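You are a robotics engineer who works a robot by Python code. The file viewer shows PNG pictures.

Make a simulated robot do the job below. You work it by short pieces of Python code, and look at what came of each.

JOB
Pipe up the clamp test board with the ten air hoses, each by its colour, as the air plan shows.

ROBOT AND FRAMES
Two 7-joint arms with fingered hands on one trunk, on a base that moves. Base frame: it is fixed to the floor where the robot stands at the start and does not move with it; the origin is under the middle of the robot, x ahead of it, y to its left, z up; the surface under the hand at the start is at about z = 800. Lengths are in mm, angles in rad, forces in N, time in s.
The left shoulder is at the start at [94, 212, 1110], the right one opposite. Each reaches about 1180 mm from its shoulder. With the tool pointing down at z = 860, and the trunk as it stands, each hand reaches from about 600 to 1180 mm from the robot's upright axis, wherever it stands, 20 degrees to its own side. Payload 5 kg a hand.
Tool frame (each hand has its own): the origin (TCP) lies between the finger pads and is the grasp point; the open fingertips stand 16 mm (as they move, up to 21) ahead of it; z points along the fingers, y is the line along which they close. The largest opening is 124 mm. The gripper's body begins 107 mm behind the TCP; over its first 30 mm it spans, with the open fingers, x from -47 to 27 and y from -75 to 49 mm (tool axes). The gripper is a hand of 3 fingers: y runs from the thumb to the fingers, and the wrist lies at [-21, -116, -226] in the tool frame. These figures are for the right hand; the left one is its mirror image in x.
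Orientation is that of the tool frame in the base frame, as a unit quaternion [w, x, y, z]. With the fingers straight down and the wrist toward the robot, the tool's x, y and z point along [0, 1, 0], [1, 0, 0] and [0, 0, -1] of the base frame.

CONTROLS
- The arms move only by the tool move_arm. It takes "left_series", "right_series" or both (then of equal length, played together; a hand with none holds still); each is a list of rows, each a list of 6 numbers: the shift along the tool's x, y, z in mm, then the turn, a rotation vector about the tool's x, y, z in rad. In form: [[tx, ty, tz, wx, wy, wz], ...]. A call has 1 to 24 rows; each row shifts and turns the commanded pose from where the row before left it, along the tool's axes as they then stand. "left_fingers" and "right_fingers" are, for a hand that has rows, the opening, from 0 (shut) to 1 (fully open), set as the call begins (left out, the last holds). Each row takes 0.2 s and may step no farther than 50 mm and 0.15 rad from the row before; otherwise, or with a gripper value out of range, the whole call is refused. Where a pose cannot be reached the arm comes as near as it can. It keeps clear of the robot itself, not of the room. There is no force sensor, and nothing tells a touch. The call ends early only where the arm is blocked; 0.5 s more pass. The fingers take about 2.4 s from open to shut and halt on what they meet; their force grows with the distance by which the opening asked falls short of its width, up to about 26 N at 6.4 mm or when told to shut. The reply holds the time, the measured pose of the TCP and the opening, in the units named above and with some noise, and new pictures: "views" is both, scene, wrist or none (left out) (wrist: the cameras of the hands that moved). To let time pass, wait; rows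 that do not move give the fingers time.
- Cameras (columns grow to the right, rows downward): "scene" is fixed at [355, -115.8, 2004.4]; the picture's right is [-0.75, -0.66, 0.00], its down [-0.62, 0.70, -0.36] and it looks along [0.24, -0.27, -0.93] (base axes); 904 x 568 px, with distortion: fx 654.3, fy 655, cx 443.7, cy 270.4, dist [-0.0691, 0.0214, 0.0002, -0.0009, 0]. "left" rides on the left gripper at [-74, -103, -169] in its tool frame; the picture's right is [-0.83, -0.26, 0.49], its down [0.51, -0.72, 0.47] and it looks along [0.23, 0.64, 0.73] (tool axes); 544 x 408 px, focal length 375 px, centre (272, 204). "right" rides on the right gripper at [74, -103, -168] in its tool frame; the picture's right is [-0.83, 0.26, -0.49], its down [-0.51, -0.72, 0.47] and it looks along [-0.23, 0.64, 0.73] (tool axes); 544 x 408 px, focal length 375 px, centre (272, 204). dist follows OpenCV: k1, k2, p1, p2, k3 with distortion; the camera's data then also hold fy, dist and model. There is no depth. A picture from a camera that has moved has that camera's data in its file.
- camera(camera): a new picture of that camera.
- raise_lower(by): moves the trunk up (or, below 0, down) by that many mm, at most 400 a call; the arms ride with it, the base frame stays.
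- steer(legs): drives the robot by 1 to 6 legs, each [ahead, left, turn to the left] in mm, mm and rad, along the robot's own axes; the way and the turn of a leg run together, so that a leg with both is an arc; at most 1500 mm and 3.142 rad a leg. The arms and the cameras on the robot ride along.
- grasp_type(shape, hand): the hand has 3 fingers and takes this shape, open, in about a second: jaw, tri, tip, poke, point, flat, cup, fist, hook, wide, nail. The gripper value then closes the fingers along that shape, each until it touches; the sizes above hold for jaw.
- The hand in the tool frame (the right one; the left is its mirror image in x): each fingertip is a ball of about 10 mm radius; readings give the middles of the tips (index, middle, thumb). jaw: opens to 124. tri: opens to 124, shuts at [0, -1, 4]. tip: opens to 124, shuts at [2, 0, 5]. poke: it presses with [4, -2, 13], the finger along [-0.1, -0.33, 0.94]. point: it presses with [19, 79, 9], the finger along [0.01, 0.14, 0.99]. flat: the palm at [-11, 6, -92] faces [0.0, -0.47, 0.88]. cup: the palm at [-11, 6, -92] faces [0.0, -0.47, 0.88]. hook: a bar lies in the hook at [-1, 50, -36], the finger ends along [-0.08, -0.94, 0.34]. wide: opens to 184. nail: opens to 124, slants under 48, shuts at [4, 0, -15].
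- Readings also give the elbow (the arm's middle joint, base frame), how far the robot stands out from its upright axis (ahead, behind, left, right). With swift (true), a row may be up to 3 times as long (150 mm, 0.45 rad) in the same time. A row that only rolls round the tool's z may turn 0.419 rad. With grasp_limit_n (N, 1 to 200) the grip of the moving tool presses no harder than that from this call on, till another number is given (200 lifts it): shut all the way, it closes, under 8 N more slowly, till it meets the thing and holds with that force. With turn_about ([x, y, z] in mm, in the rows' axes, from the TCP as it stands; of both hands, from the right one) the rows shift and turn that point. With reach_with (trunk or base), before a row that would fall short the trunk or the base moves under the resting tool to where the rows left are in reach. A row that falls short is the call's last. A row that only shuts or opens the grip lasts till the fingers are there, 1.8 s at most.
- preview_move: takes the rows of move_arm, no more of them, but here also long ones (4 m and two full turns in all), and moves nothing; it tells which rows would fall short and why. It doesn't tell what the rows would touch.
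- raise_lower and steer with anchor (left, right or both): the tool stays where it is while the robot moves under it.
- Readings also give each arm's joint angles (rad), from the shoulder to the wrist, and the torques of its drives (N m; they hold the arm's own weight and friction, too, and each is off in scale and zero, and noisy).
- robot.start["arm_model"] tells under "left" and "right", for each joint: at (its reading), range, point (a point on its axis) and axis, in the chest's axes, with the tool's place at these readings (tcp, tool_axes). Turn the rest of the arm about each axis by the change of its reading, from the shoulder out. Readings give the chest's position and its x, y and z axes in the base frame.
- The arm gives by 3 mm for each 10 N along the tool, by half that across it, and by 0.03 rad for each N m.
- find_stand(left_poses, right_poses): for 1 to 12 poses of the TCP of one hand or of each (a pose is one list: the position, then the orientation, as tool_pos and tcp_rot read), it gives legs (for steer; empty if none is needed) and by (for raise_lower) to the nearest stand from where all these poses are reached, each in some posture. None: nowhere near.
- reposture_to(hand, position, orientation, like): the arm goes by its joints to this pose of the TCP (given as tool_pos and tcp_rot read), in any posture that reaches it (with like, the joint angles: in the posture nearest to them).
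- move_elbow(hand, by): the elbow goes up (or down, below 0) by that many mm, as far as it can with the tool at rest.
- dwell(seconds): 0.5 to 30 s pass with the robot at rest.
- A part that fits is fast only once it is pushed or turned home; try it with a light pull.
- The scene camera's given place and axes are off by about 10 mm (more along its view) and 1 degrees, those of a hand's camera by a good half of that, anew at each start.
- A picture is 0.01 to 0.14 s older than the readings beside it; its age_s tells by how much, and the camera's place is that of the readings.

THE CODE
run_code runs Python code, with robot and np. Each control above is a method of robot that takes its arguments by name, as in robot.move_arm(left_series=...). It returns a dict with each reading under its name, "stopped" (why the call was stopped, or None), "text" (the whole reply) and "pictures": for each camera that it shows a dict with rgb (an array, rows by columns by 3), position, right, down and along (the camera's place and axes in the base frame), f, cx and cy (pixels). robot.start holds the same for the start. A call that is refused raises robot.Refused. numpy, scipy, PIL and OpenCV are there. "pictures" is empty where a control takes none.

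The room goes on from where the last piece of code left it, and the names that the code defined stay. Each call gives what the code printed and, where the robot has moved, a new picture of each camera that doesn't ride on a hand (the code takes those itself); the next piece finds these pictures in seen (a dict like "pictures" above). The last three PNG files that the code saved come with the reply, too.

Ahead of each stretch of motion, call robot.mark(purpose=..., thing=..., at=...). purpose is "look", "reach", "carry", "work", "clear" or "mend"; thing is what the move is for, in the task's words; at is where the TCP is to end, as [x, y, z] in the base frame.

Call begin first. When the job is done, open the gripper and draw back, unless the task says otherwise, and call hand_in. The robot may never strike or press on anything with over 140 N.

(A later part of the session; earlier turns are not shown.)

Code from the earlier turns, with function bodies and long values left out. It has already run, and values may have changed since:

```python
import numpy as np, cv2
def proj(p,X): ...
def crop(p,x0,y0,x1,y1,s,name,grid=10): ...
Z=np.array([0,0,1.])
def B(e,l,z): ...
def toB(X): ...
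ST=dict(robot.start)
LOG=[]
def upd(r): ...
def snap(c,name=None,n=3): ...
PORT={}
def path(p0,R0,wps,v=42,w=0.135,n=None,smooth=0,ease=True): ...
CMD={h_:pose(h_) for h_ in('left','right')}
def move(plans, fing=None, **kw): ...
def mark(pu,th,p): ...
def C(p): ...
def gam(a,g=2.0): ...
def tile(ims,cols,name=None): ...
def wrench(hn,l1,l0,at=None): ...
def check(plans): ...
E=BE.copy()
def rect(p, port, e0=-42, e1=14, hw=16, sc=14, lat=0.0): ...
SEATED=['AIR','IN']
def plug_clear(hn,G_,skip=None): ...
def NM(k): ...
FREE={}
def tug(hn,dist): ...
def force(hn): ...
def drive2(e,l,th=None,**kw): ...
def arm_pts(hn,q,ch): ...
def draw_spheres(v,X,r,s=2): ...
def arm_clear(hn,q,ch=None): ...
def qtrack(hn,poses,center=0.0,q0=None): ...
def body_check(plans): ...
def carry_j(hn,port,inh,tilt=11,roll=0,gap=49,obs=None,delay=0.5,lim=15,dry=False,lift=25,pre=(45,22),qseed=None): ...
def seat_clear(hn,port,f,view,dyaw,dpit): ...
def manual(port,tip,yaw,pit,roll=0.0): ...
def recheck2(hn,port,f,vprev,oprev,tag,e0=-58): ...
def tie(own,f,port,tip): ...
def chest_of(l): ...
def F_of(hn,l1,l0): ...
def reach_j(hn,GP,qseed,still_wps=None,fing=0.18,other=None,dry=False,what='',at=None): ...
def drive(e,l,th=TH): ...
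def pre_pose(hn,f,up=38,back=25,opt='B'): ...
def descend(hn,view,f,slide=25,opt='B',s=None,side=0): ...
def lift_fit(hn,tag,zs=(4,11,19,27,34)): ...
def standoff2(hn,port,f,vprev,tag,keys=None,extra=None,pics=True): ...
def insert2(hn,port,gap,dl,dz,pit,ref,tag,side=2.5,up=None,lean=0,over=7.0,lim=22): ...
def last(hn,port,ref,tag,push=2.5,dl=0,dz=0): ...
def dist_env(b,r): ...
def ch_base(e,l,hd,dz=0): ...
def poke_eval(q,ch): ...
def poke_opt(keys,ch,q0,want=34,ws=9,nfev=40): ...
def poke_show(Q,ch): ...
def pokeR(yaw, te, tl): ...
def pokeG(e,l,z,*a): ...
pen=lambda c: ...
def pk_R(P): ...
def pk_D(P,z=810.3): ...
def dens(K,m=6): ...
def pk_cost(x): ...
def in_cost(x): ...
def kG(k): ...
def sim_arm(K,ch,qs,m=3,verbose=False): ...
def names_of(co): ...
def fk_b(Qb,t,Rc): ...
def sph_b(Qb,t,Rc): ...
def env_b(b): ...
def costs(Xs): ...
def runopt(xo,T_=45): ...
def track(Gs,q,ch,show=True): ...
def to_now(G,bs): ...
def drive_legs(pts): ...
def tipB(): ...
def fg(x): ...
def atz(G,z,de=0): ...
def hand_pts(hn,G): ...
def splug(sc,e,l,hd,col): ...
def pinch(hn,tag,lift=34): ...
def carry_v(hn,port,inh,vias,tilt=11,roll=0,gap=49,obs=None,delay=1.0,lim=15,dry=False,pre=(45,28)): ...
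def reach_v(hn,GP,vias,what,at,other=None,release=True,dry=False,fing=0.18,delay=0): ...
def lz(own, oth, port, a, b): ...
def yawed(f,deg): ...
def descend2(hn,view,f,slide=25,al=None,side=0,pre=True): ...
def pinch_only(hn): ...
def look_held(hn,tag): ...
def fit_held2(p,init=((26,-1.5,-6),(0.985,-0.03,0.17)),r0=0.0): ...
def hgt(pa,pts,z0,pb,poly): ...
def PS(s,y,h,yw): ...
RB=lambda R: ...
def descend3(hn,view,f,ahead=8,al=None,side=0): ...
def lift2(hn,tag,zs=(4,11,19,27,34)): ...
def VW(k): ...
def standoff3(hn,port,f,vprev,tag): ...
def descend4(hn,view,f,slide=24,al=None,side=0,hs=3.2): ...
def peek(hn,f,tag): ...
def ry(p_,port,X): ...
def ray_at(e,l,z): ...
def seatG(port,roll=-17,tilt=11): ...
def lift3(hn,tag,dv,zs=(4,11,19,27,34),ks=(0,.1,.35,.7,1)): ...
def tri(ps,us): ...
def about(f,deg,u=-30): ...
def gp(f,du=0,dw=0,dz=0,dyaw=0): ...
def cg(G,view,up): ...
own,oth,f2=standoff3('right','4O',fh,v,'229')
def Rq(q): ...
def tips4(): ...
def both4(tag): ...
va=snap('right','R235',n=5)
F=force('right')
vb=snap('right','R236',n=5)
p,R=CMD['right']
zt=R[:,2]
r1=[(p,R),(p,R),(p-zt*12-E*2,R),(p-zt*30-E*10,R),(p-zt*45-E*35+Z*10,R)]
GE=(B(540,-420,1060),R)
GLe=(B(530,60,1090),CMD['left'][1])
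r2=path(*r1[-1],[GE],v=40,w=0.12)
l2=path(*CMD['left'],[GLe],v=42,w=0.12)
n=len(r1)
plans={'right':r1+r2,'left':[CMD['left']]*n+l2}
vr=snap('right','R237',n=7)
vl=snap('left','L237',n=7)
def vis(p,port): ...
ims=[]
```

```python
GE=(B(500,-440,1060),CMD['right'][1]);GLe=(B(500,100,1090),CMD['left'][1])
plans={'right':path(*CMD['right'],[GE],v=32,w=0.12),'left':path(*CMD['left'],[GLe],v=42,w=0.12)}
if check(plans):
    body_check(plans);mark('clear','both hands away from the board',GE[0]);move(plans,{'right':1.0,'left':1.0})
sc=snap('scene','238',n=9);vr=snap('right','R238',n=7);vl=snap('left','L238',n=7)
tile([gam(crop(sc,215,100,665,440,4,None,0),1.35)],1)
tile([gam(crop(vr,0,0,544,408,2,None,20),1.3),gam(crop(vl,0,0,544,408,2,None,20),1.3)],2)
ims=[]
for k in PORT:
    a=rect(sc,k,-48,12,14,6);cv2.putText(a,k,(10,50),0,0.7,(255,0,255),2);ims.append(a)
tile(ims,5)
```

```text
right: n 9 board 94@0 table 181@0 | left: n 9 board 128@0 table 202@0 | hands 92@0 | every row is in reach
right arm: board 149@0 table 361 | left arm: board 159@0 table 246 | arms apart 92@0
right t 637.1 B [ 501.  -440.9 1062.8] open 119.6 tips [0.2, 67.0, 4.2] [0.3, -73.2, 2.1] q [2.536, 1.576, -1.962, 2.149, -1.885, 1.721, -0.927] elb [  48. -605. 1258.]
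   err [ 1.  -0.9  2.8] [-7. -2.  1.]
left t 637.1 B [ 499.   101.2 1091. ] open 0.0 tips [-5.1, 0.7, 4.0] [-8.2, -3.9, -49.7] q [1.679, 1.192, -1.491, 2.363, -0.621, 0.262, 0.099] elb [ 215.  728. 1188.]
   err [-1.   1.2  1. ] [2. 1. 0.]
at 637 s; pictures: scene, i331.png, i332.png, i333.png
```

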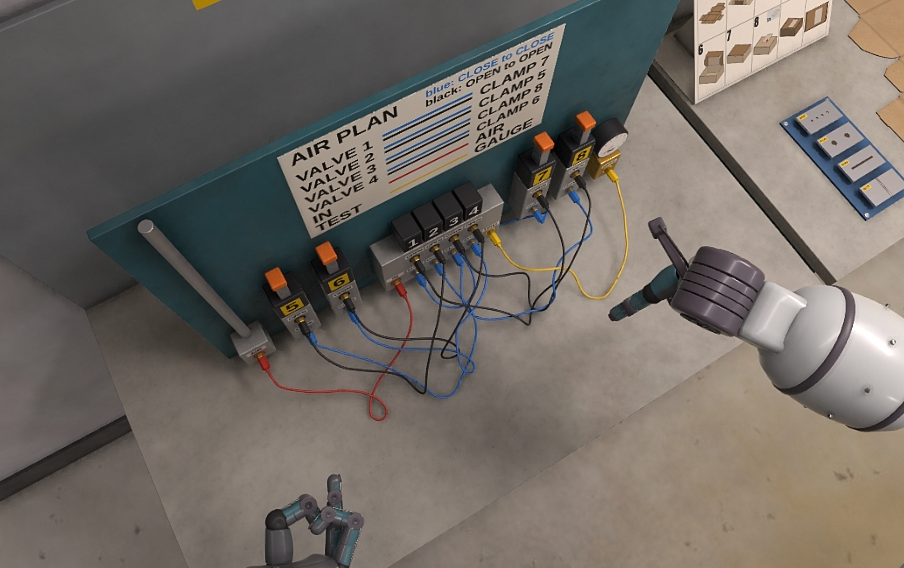

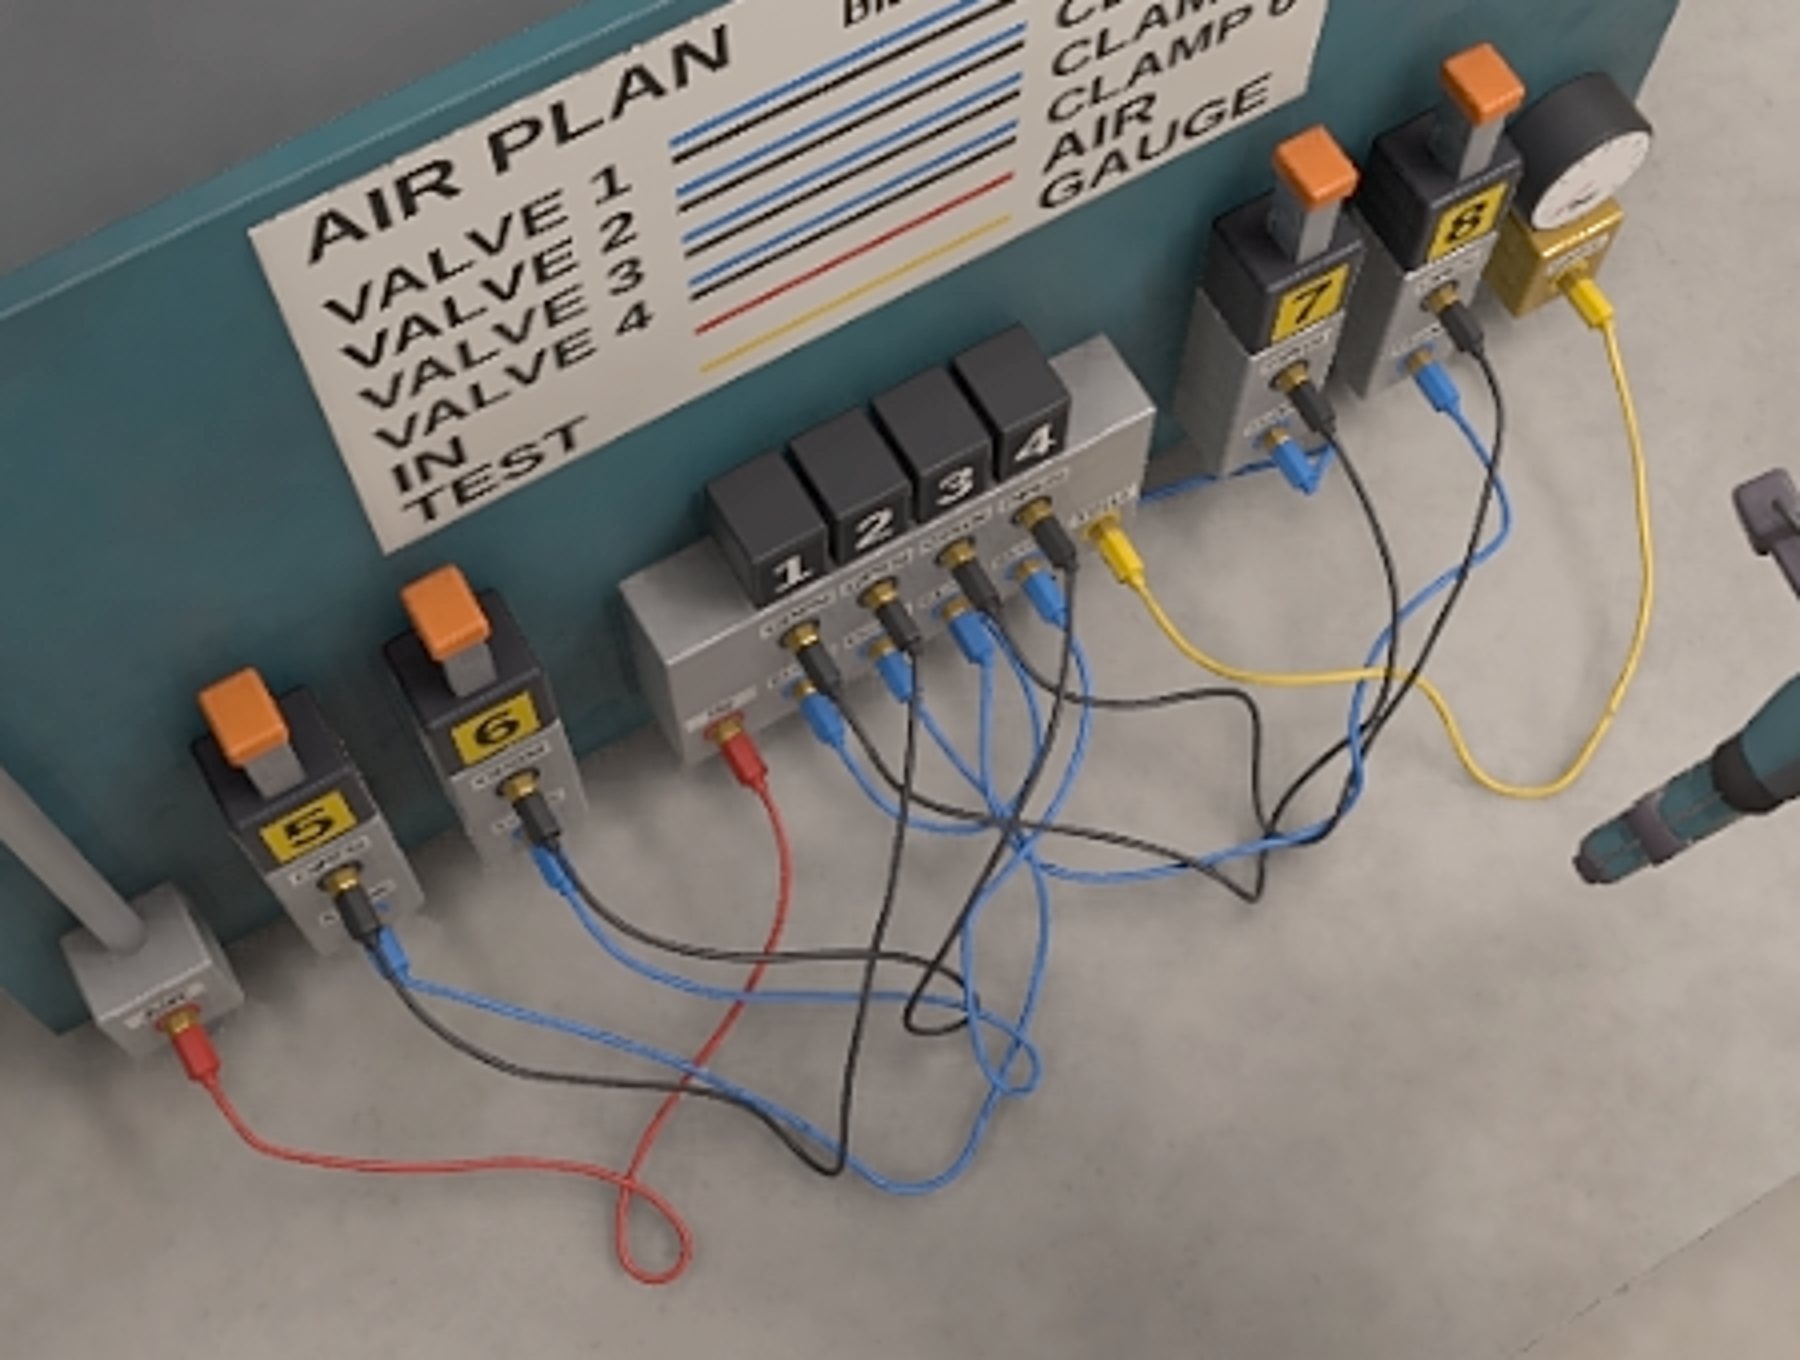

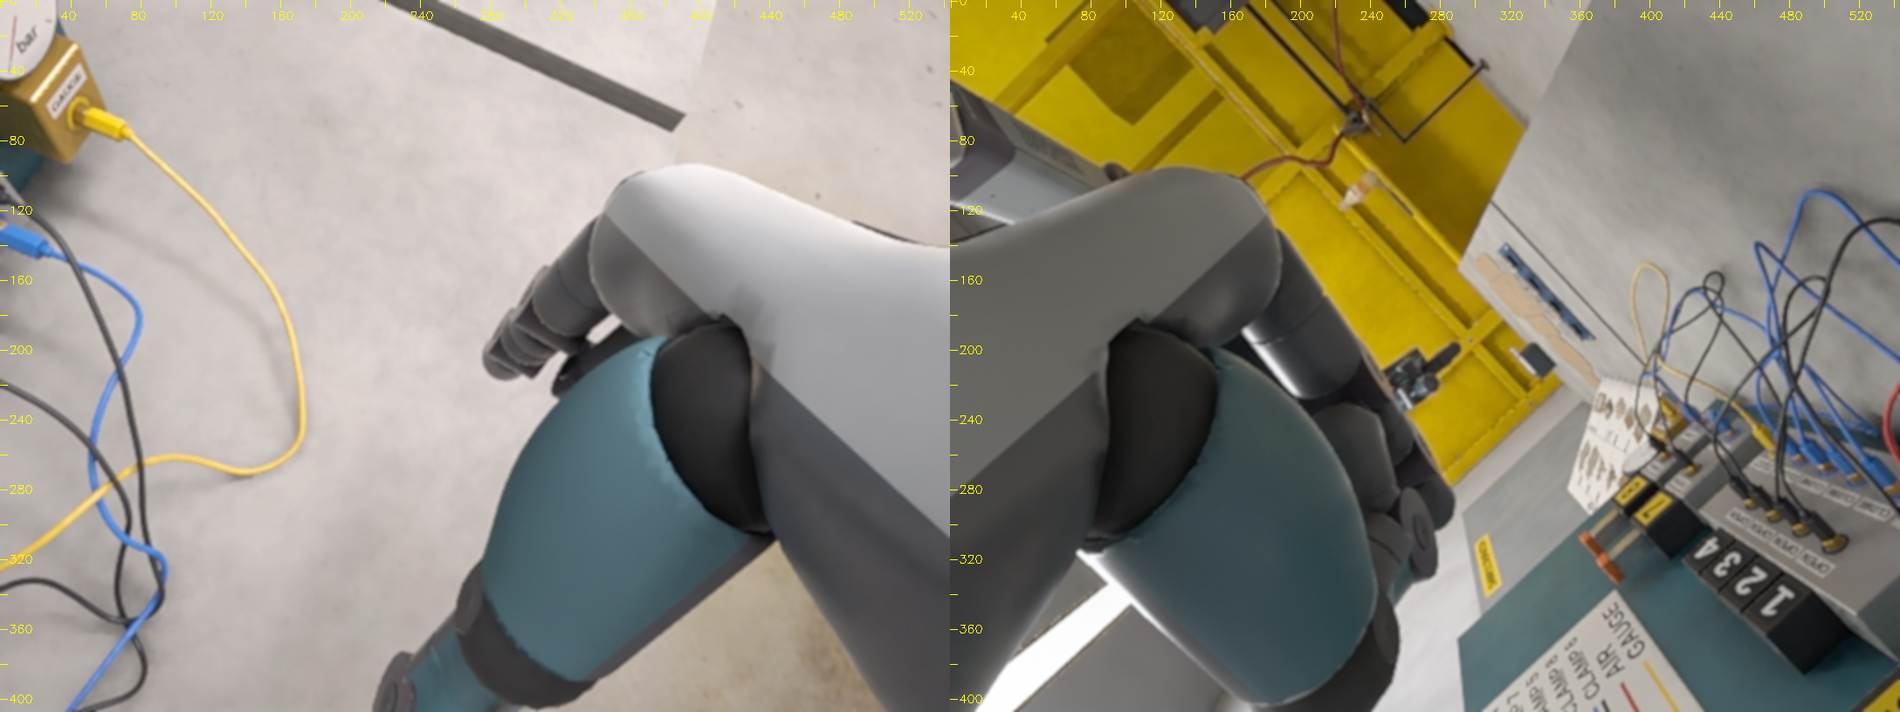

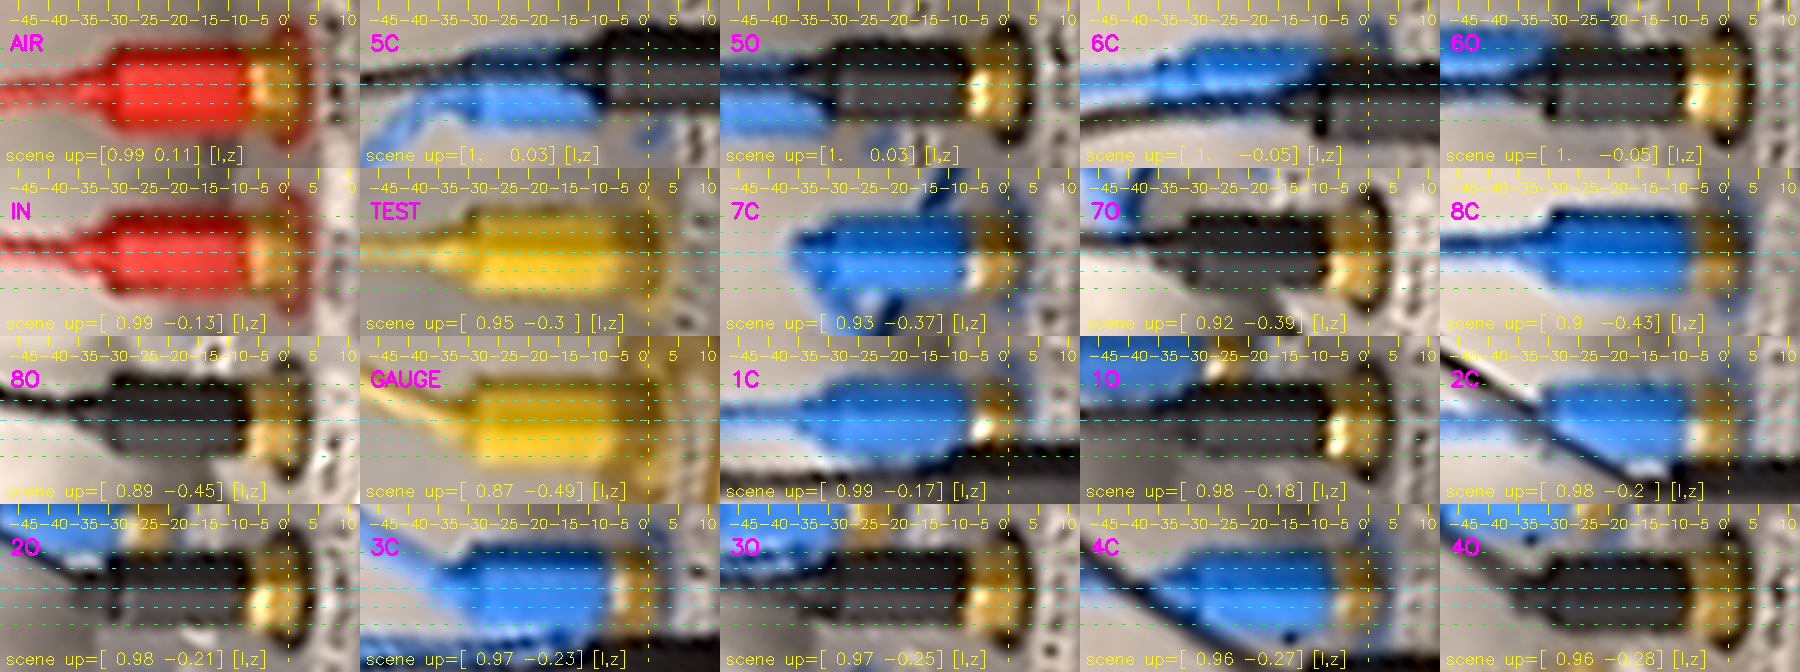

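```python
mark('clear','left hand, opened clear of the board',CMD['left'][0])
r=upd(robot.grasp_type(shape='jaw',hand='left'))
print(ST['left_opening'],ST['right_opening'],r.get('stopped'))
```

```text
112.5 119.6 None
at 638 s; pictures: scene
```

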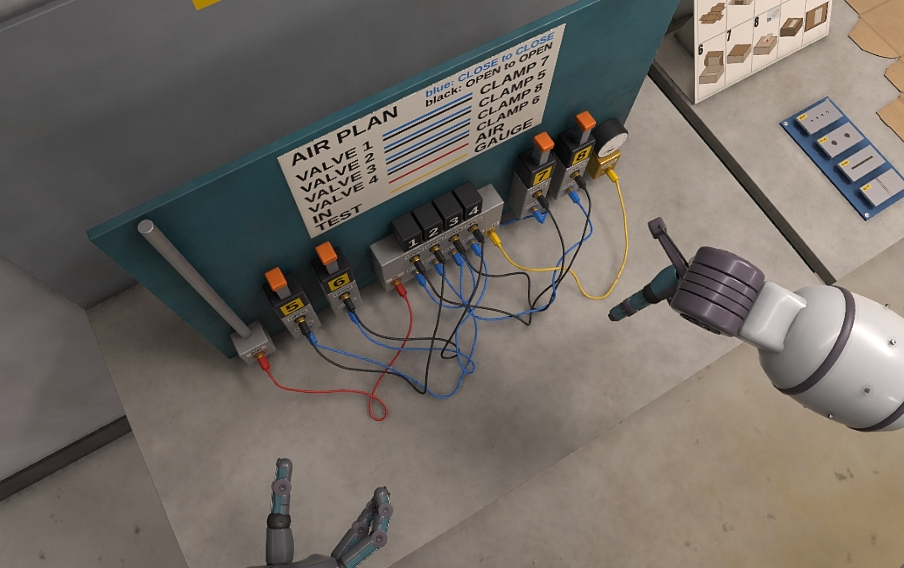

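Request:
hand_in()

```text
Handed in.
```

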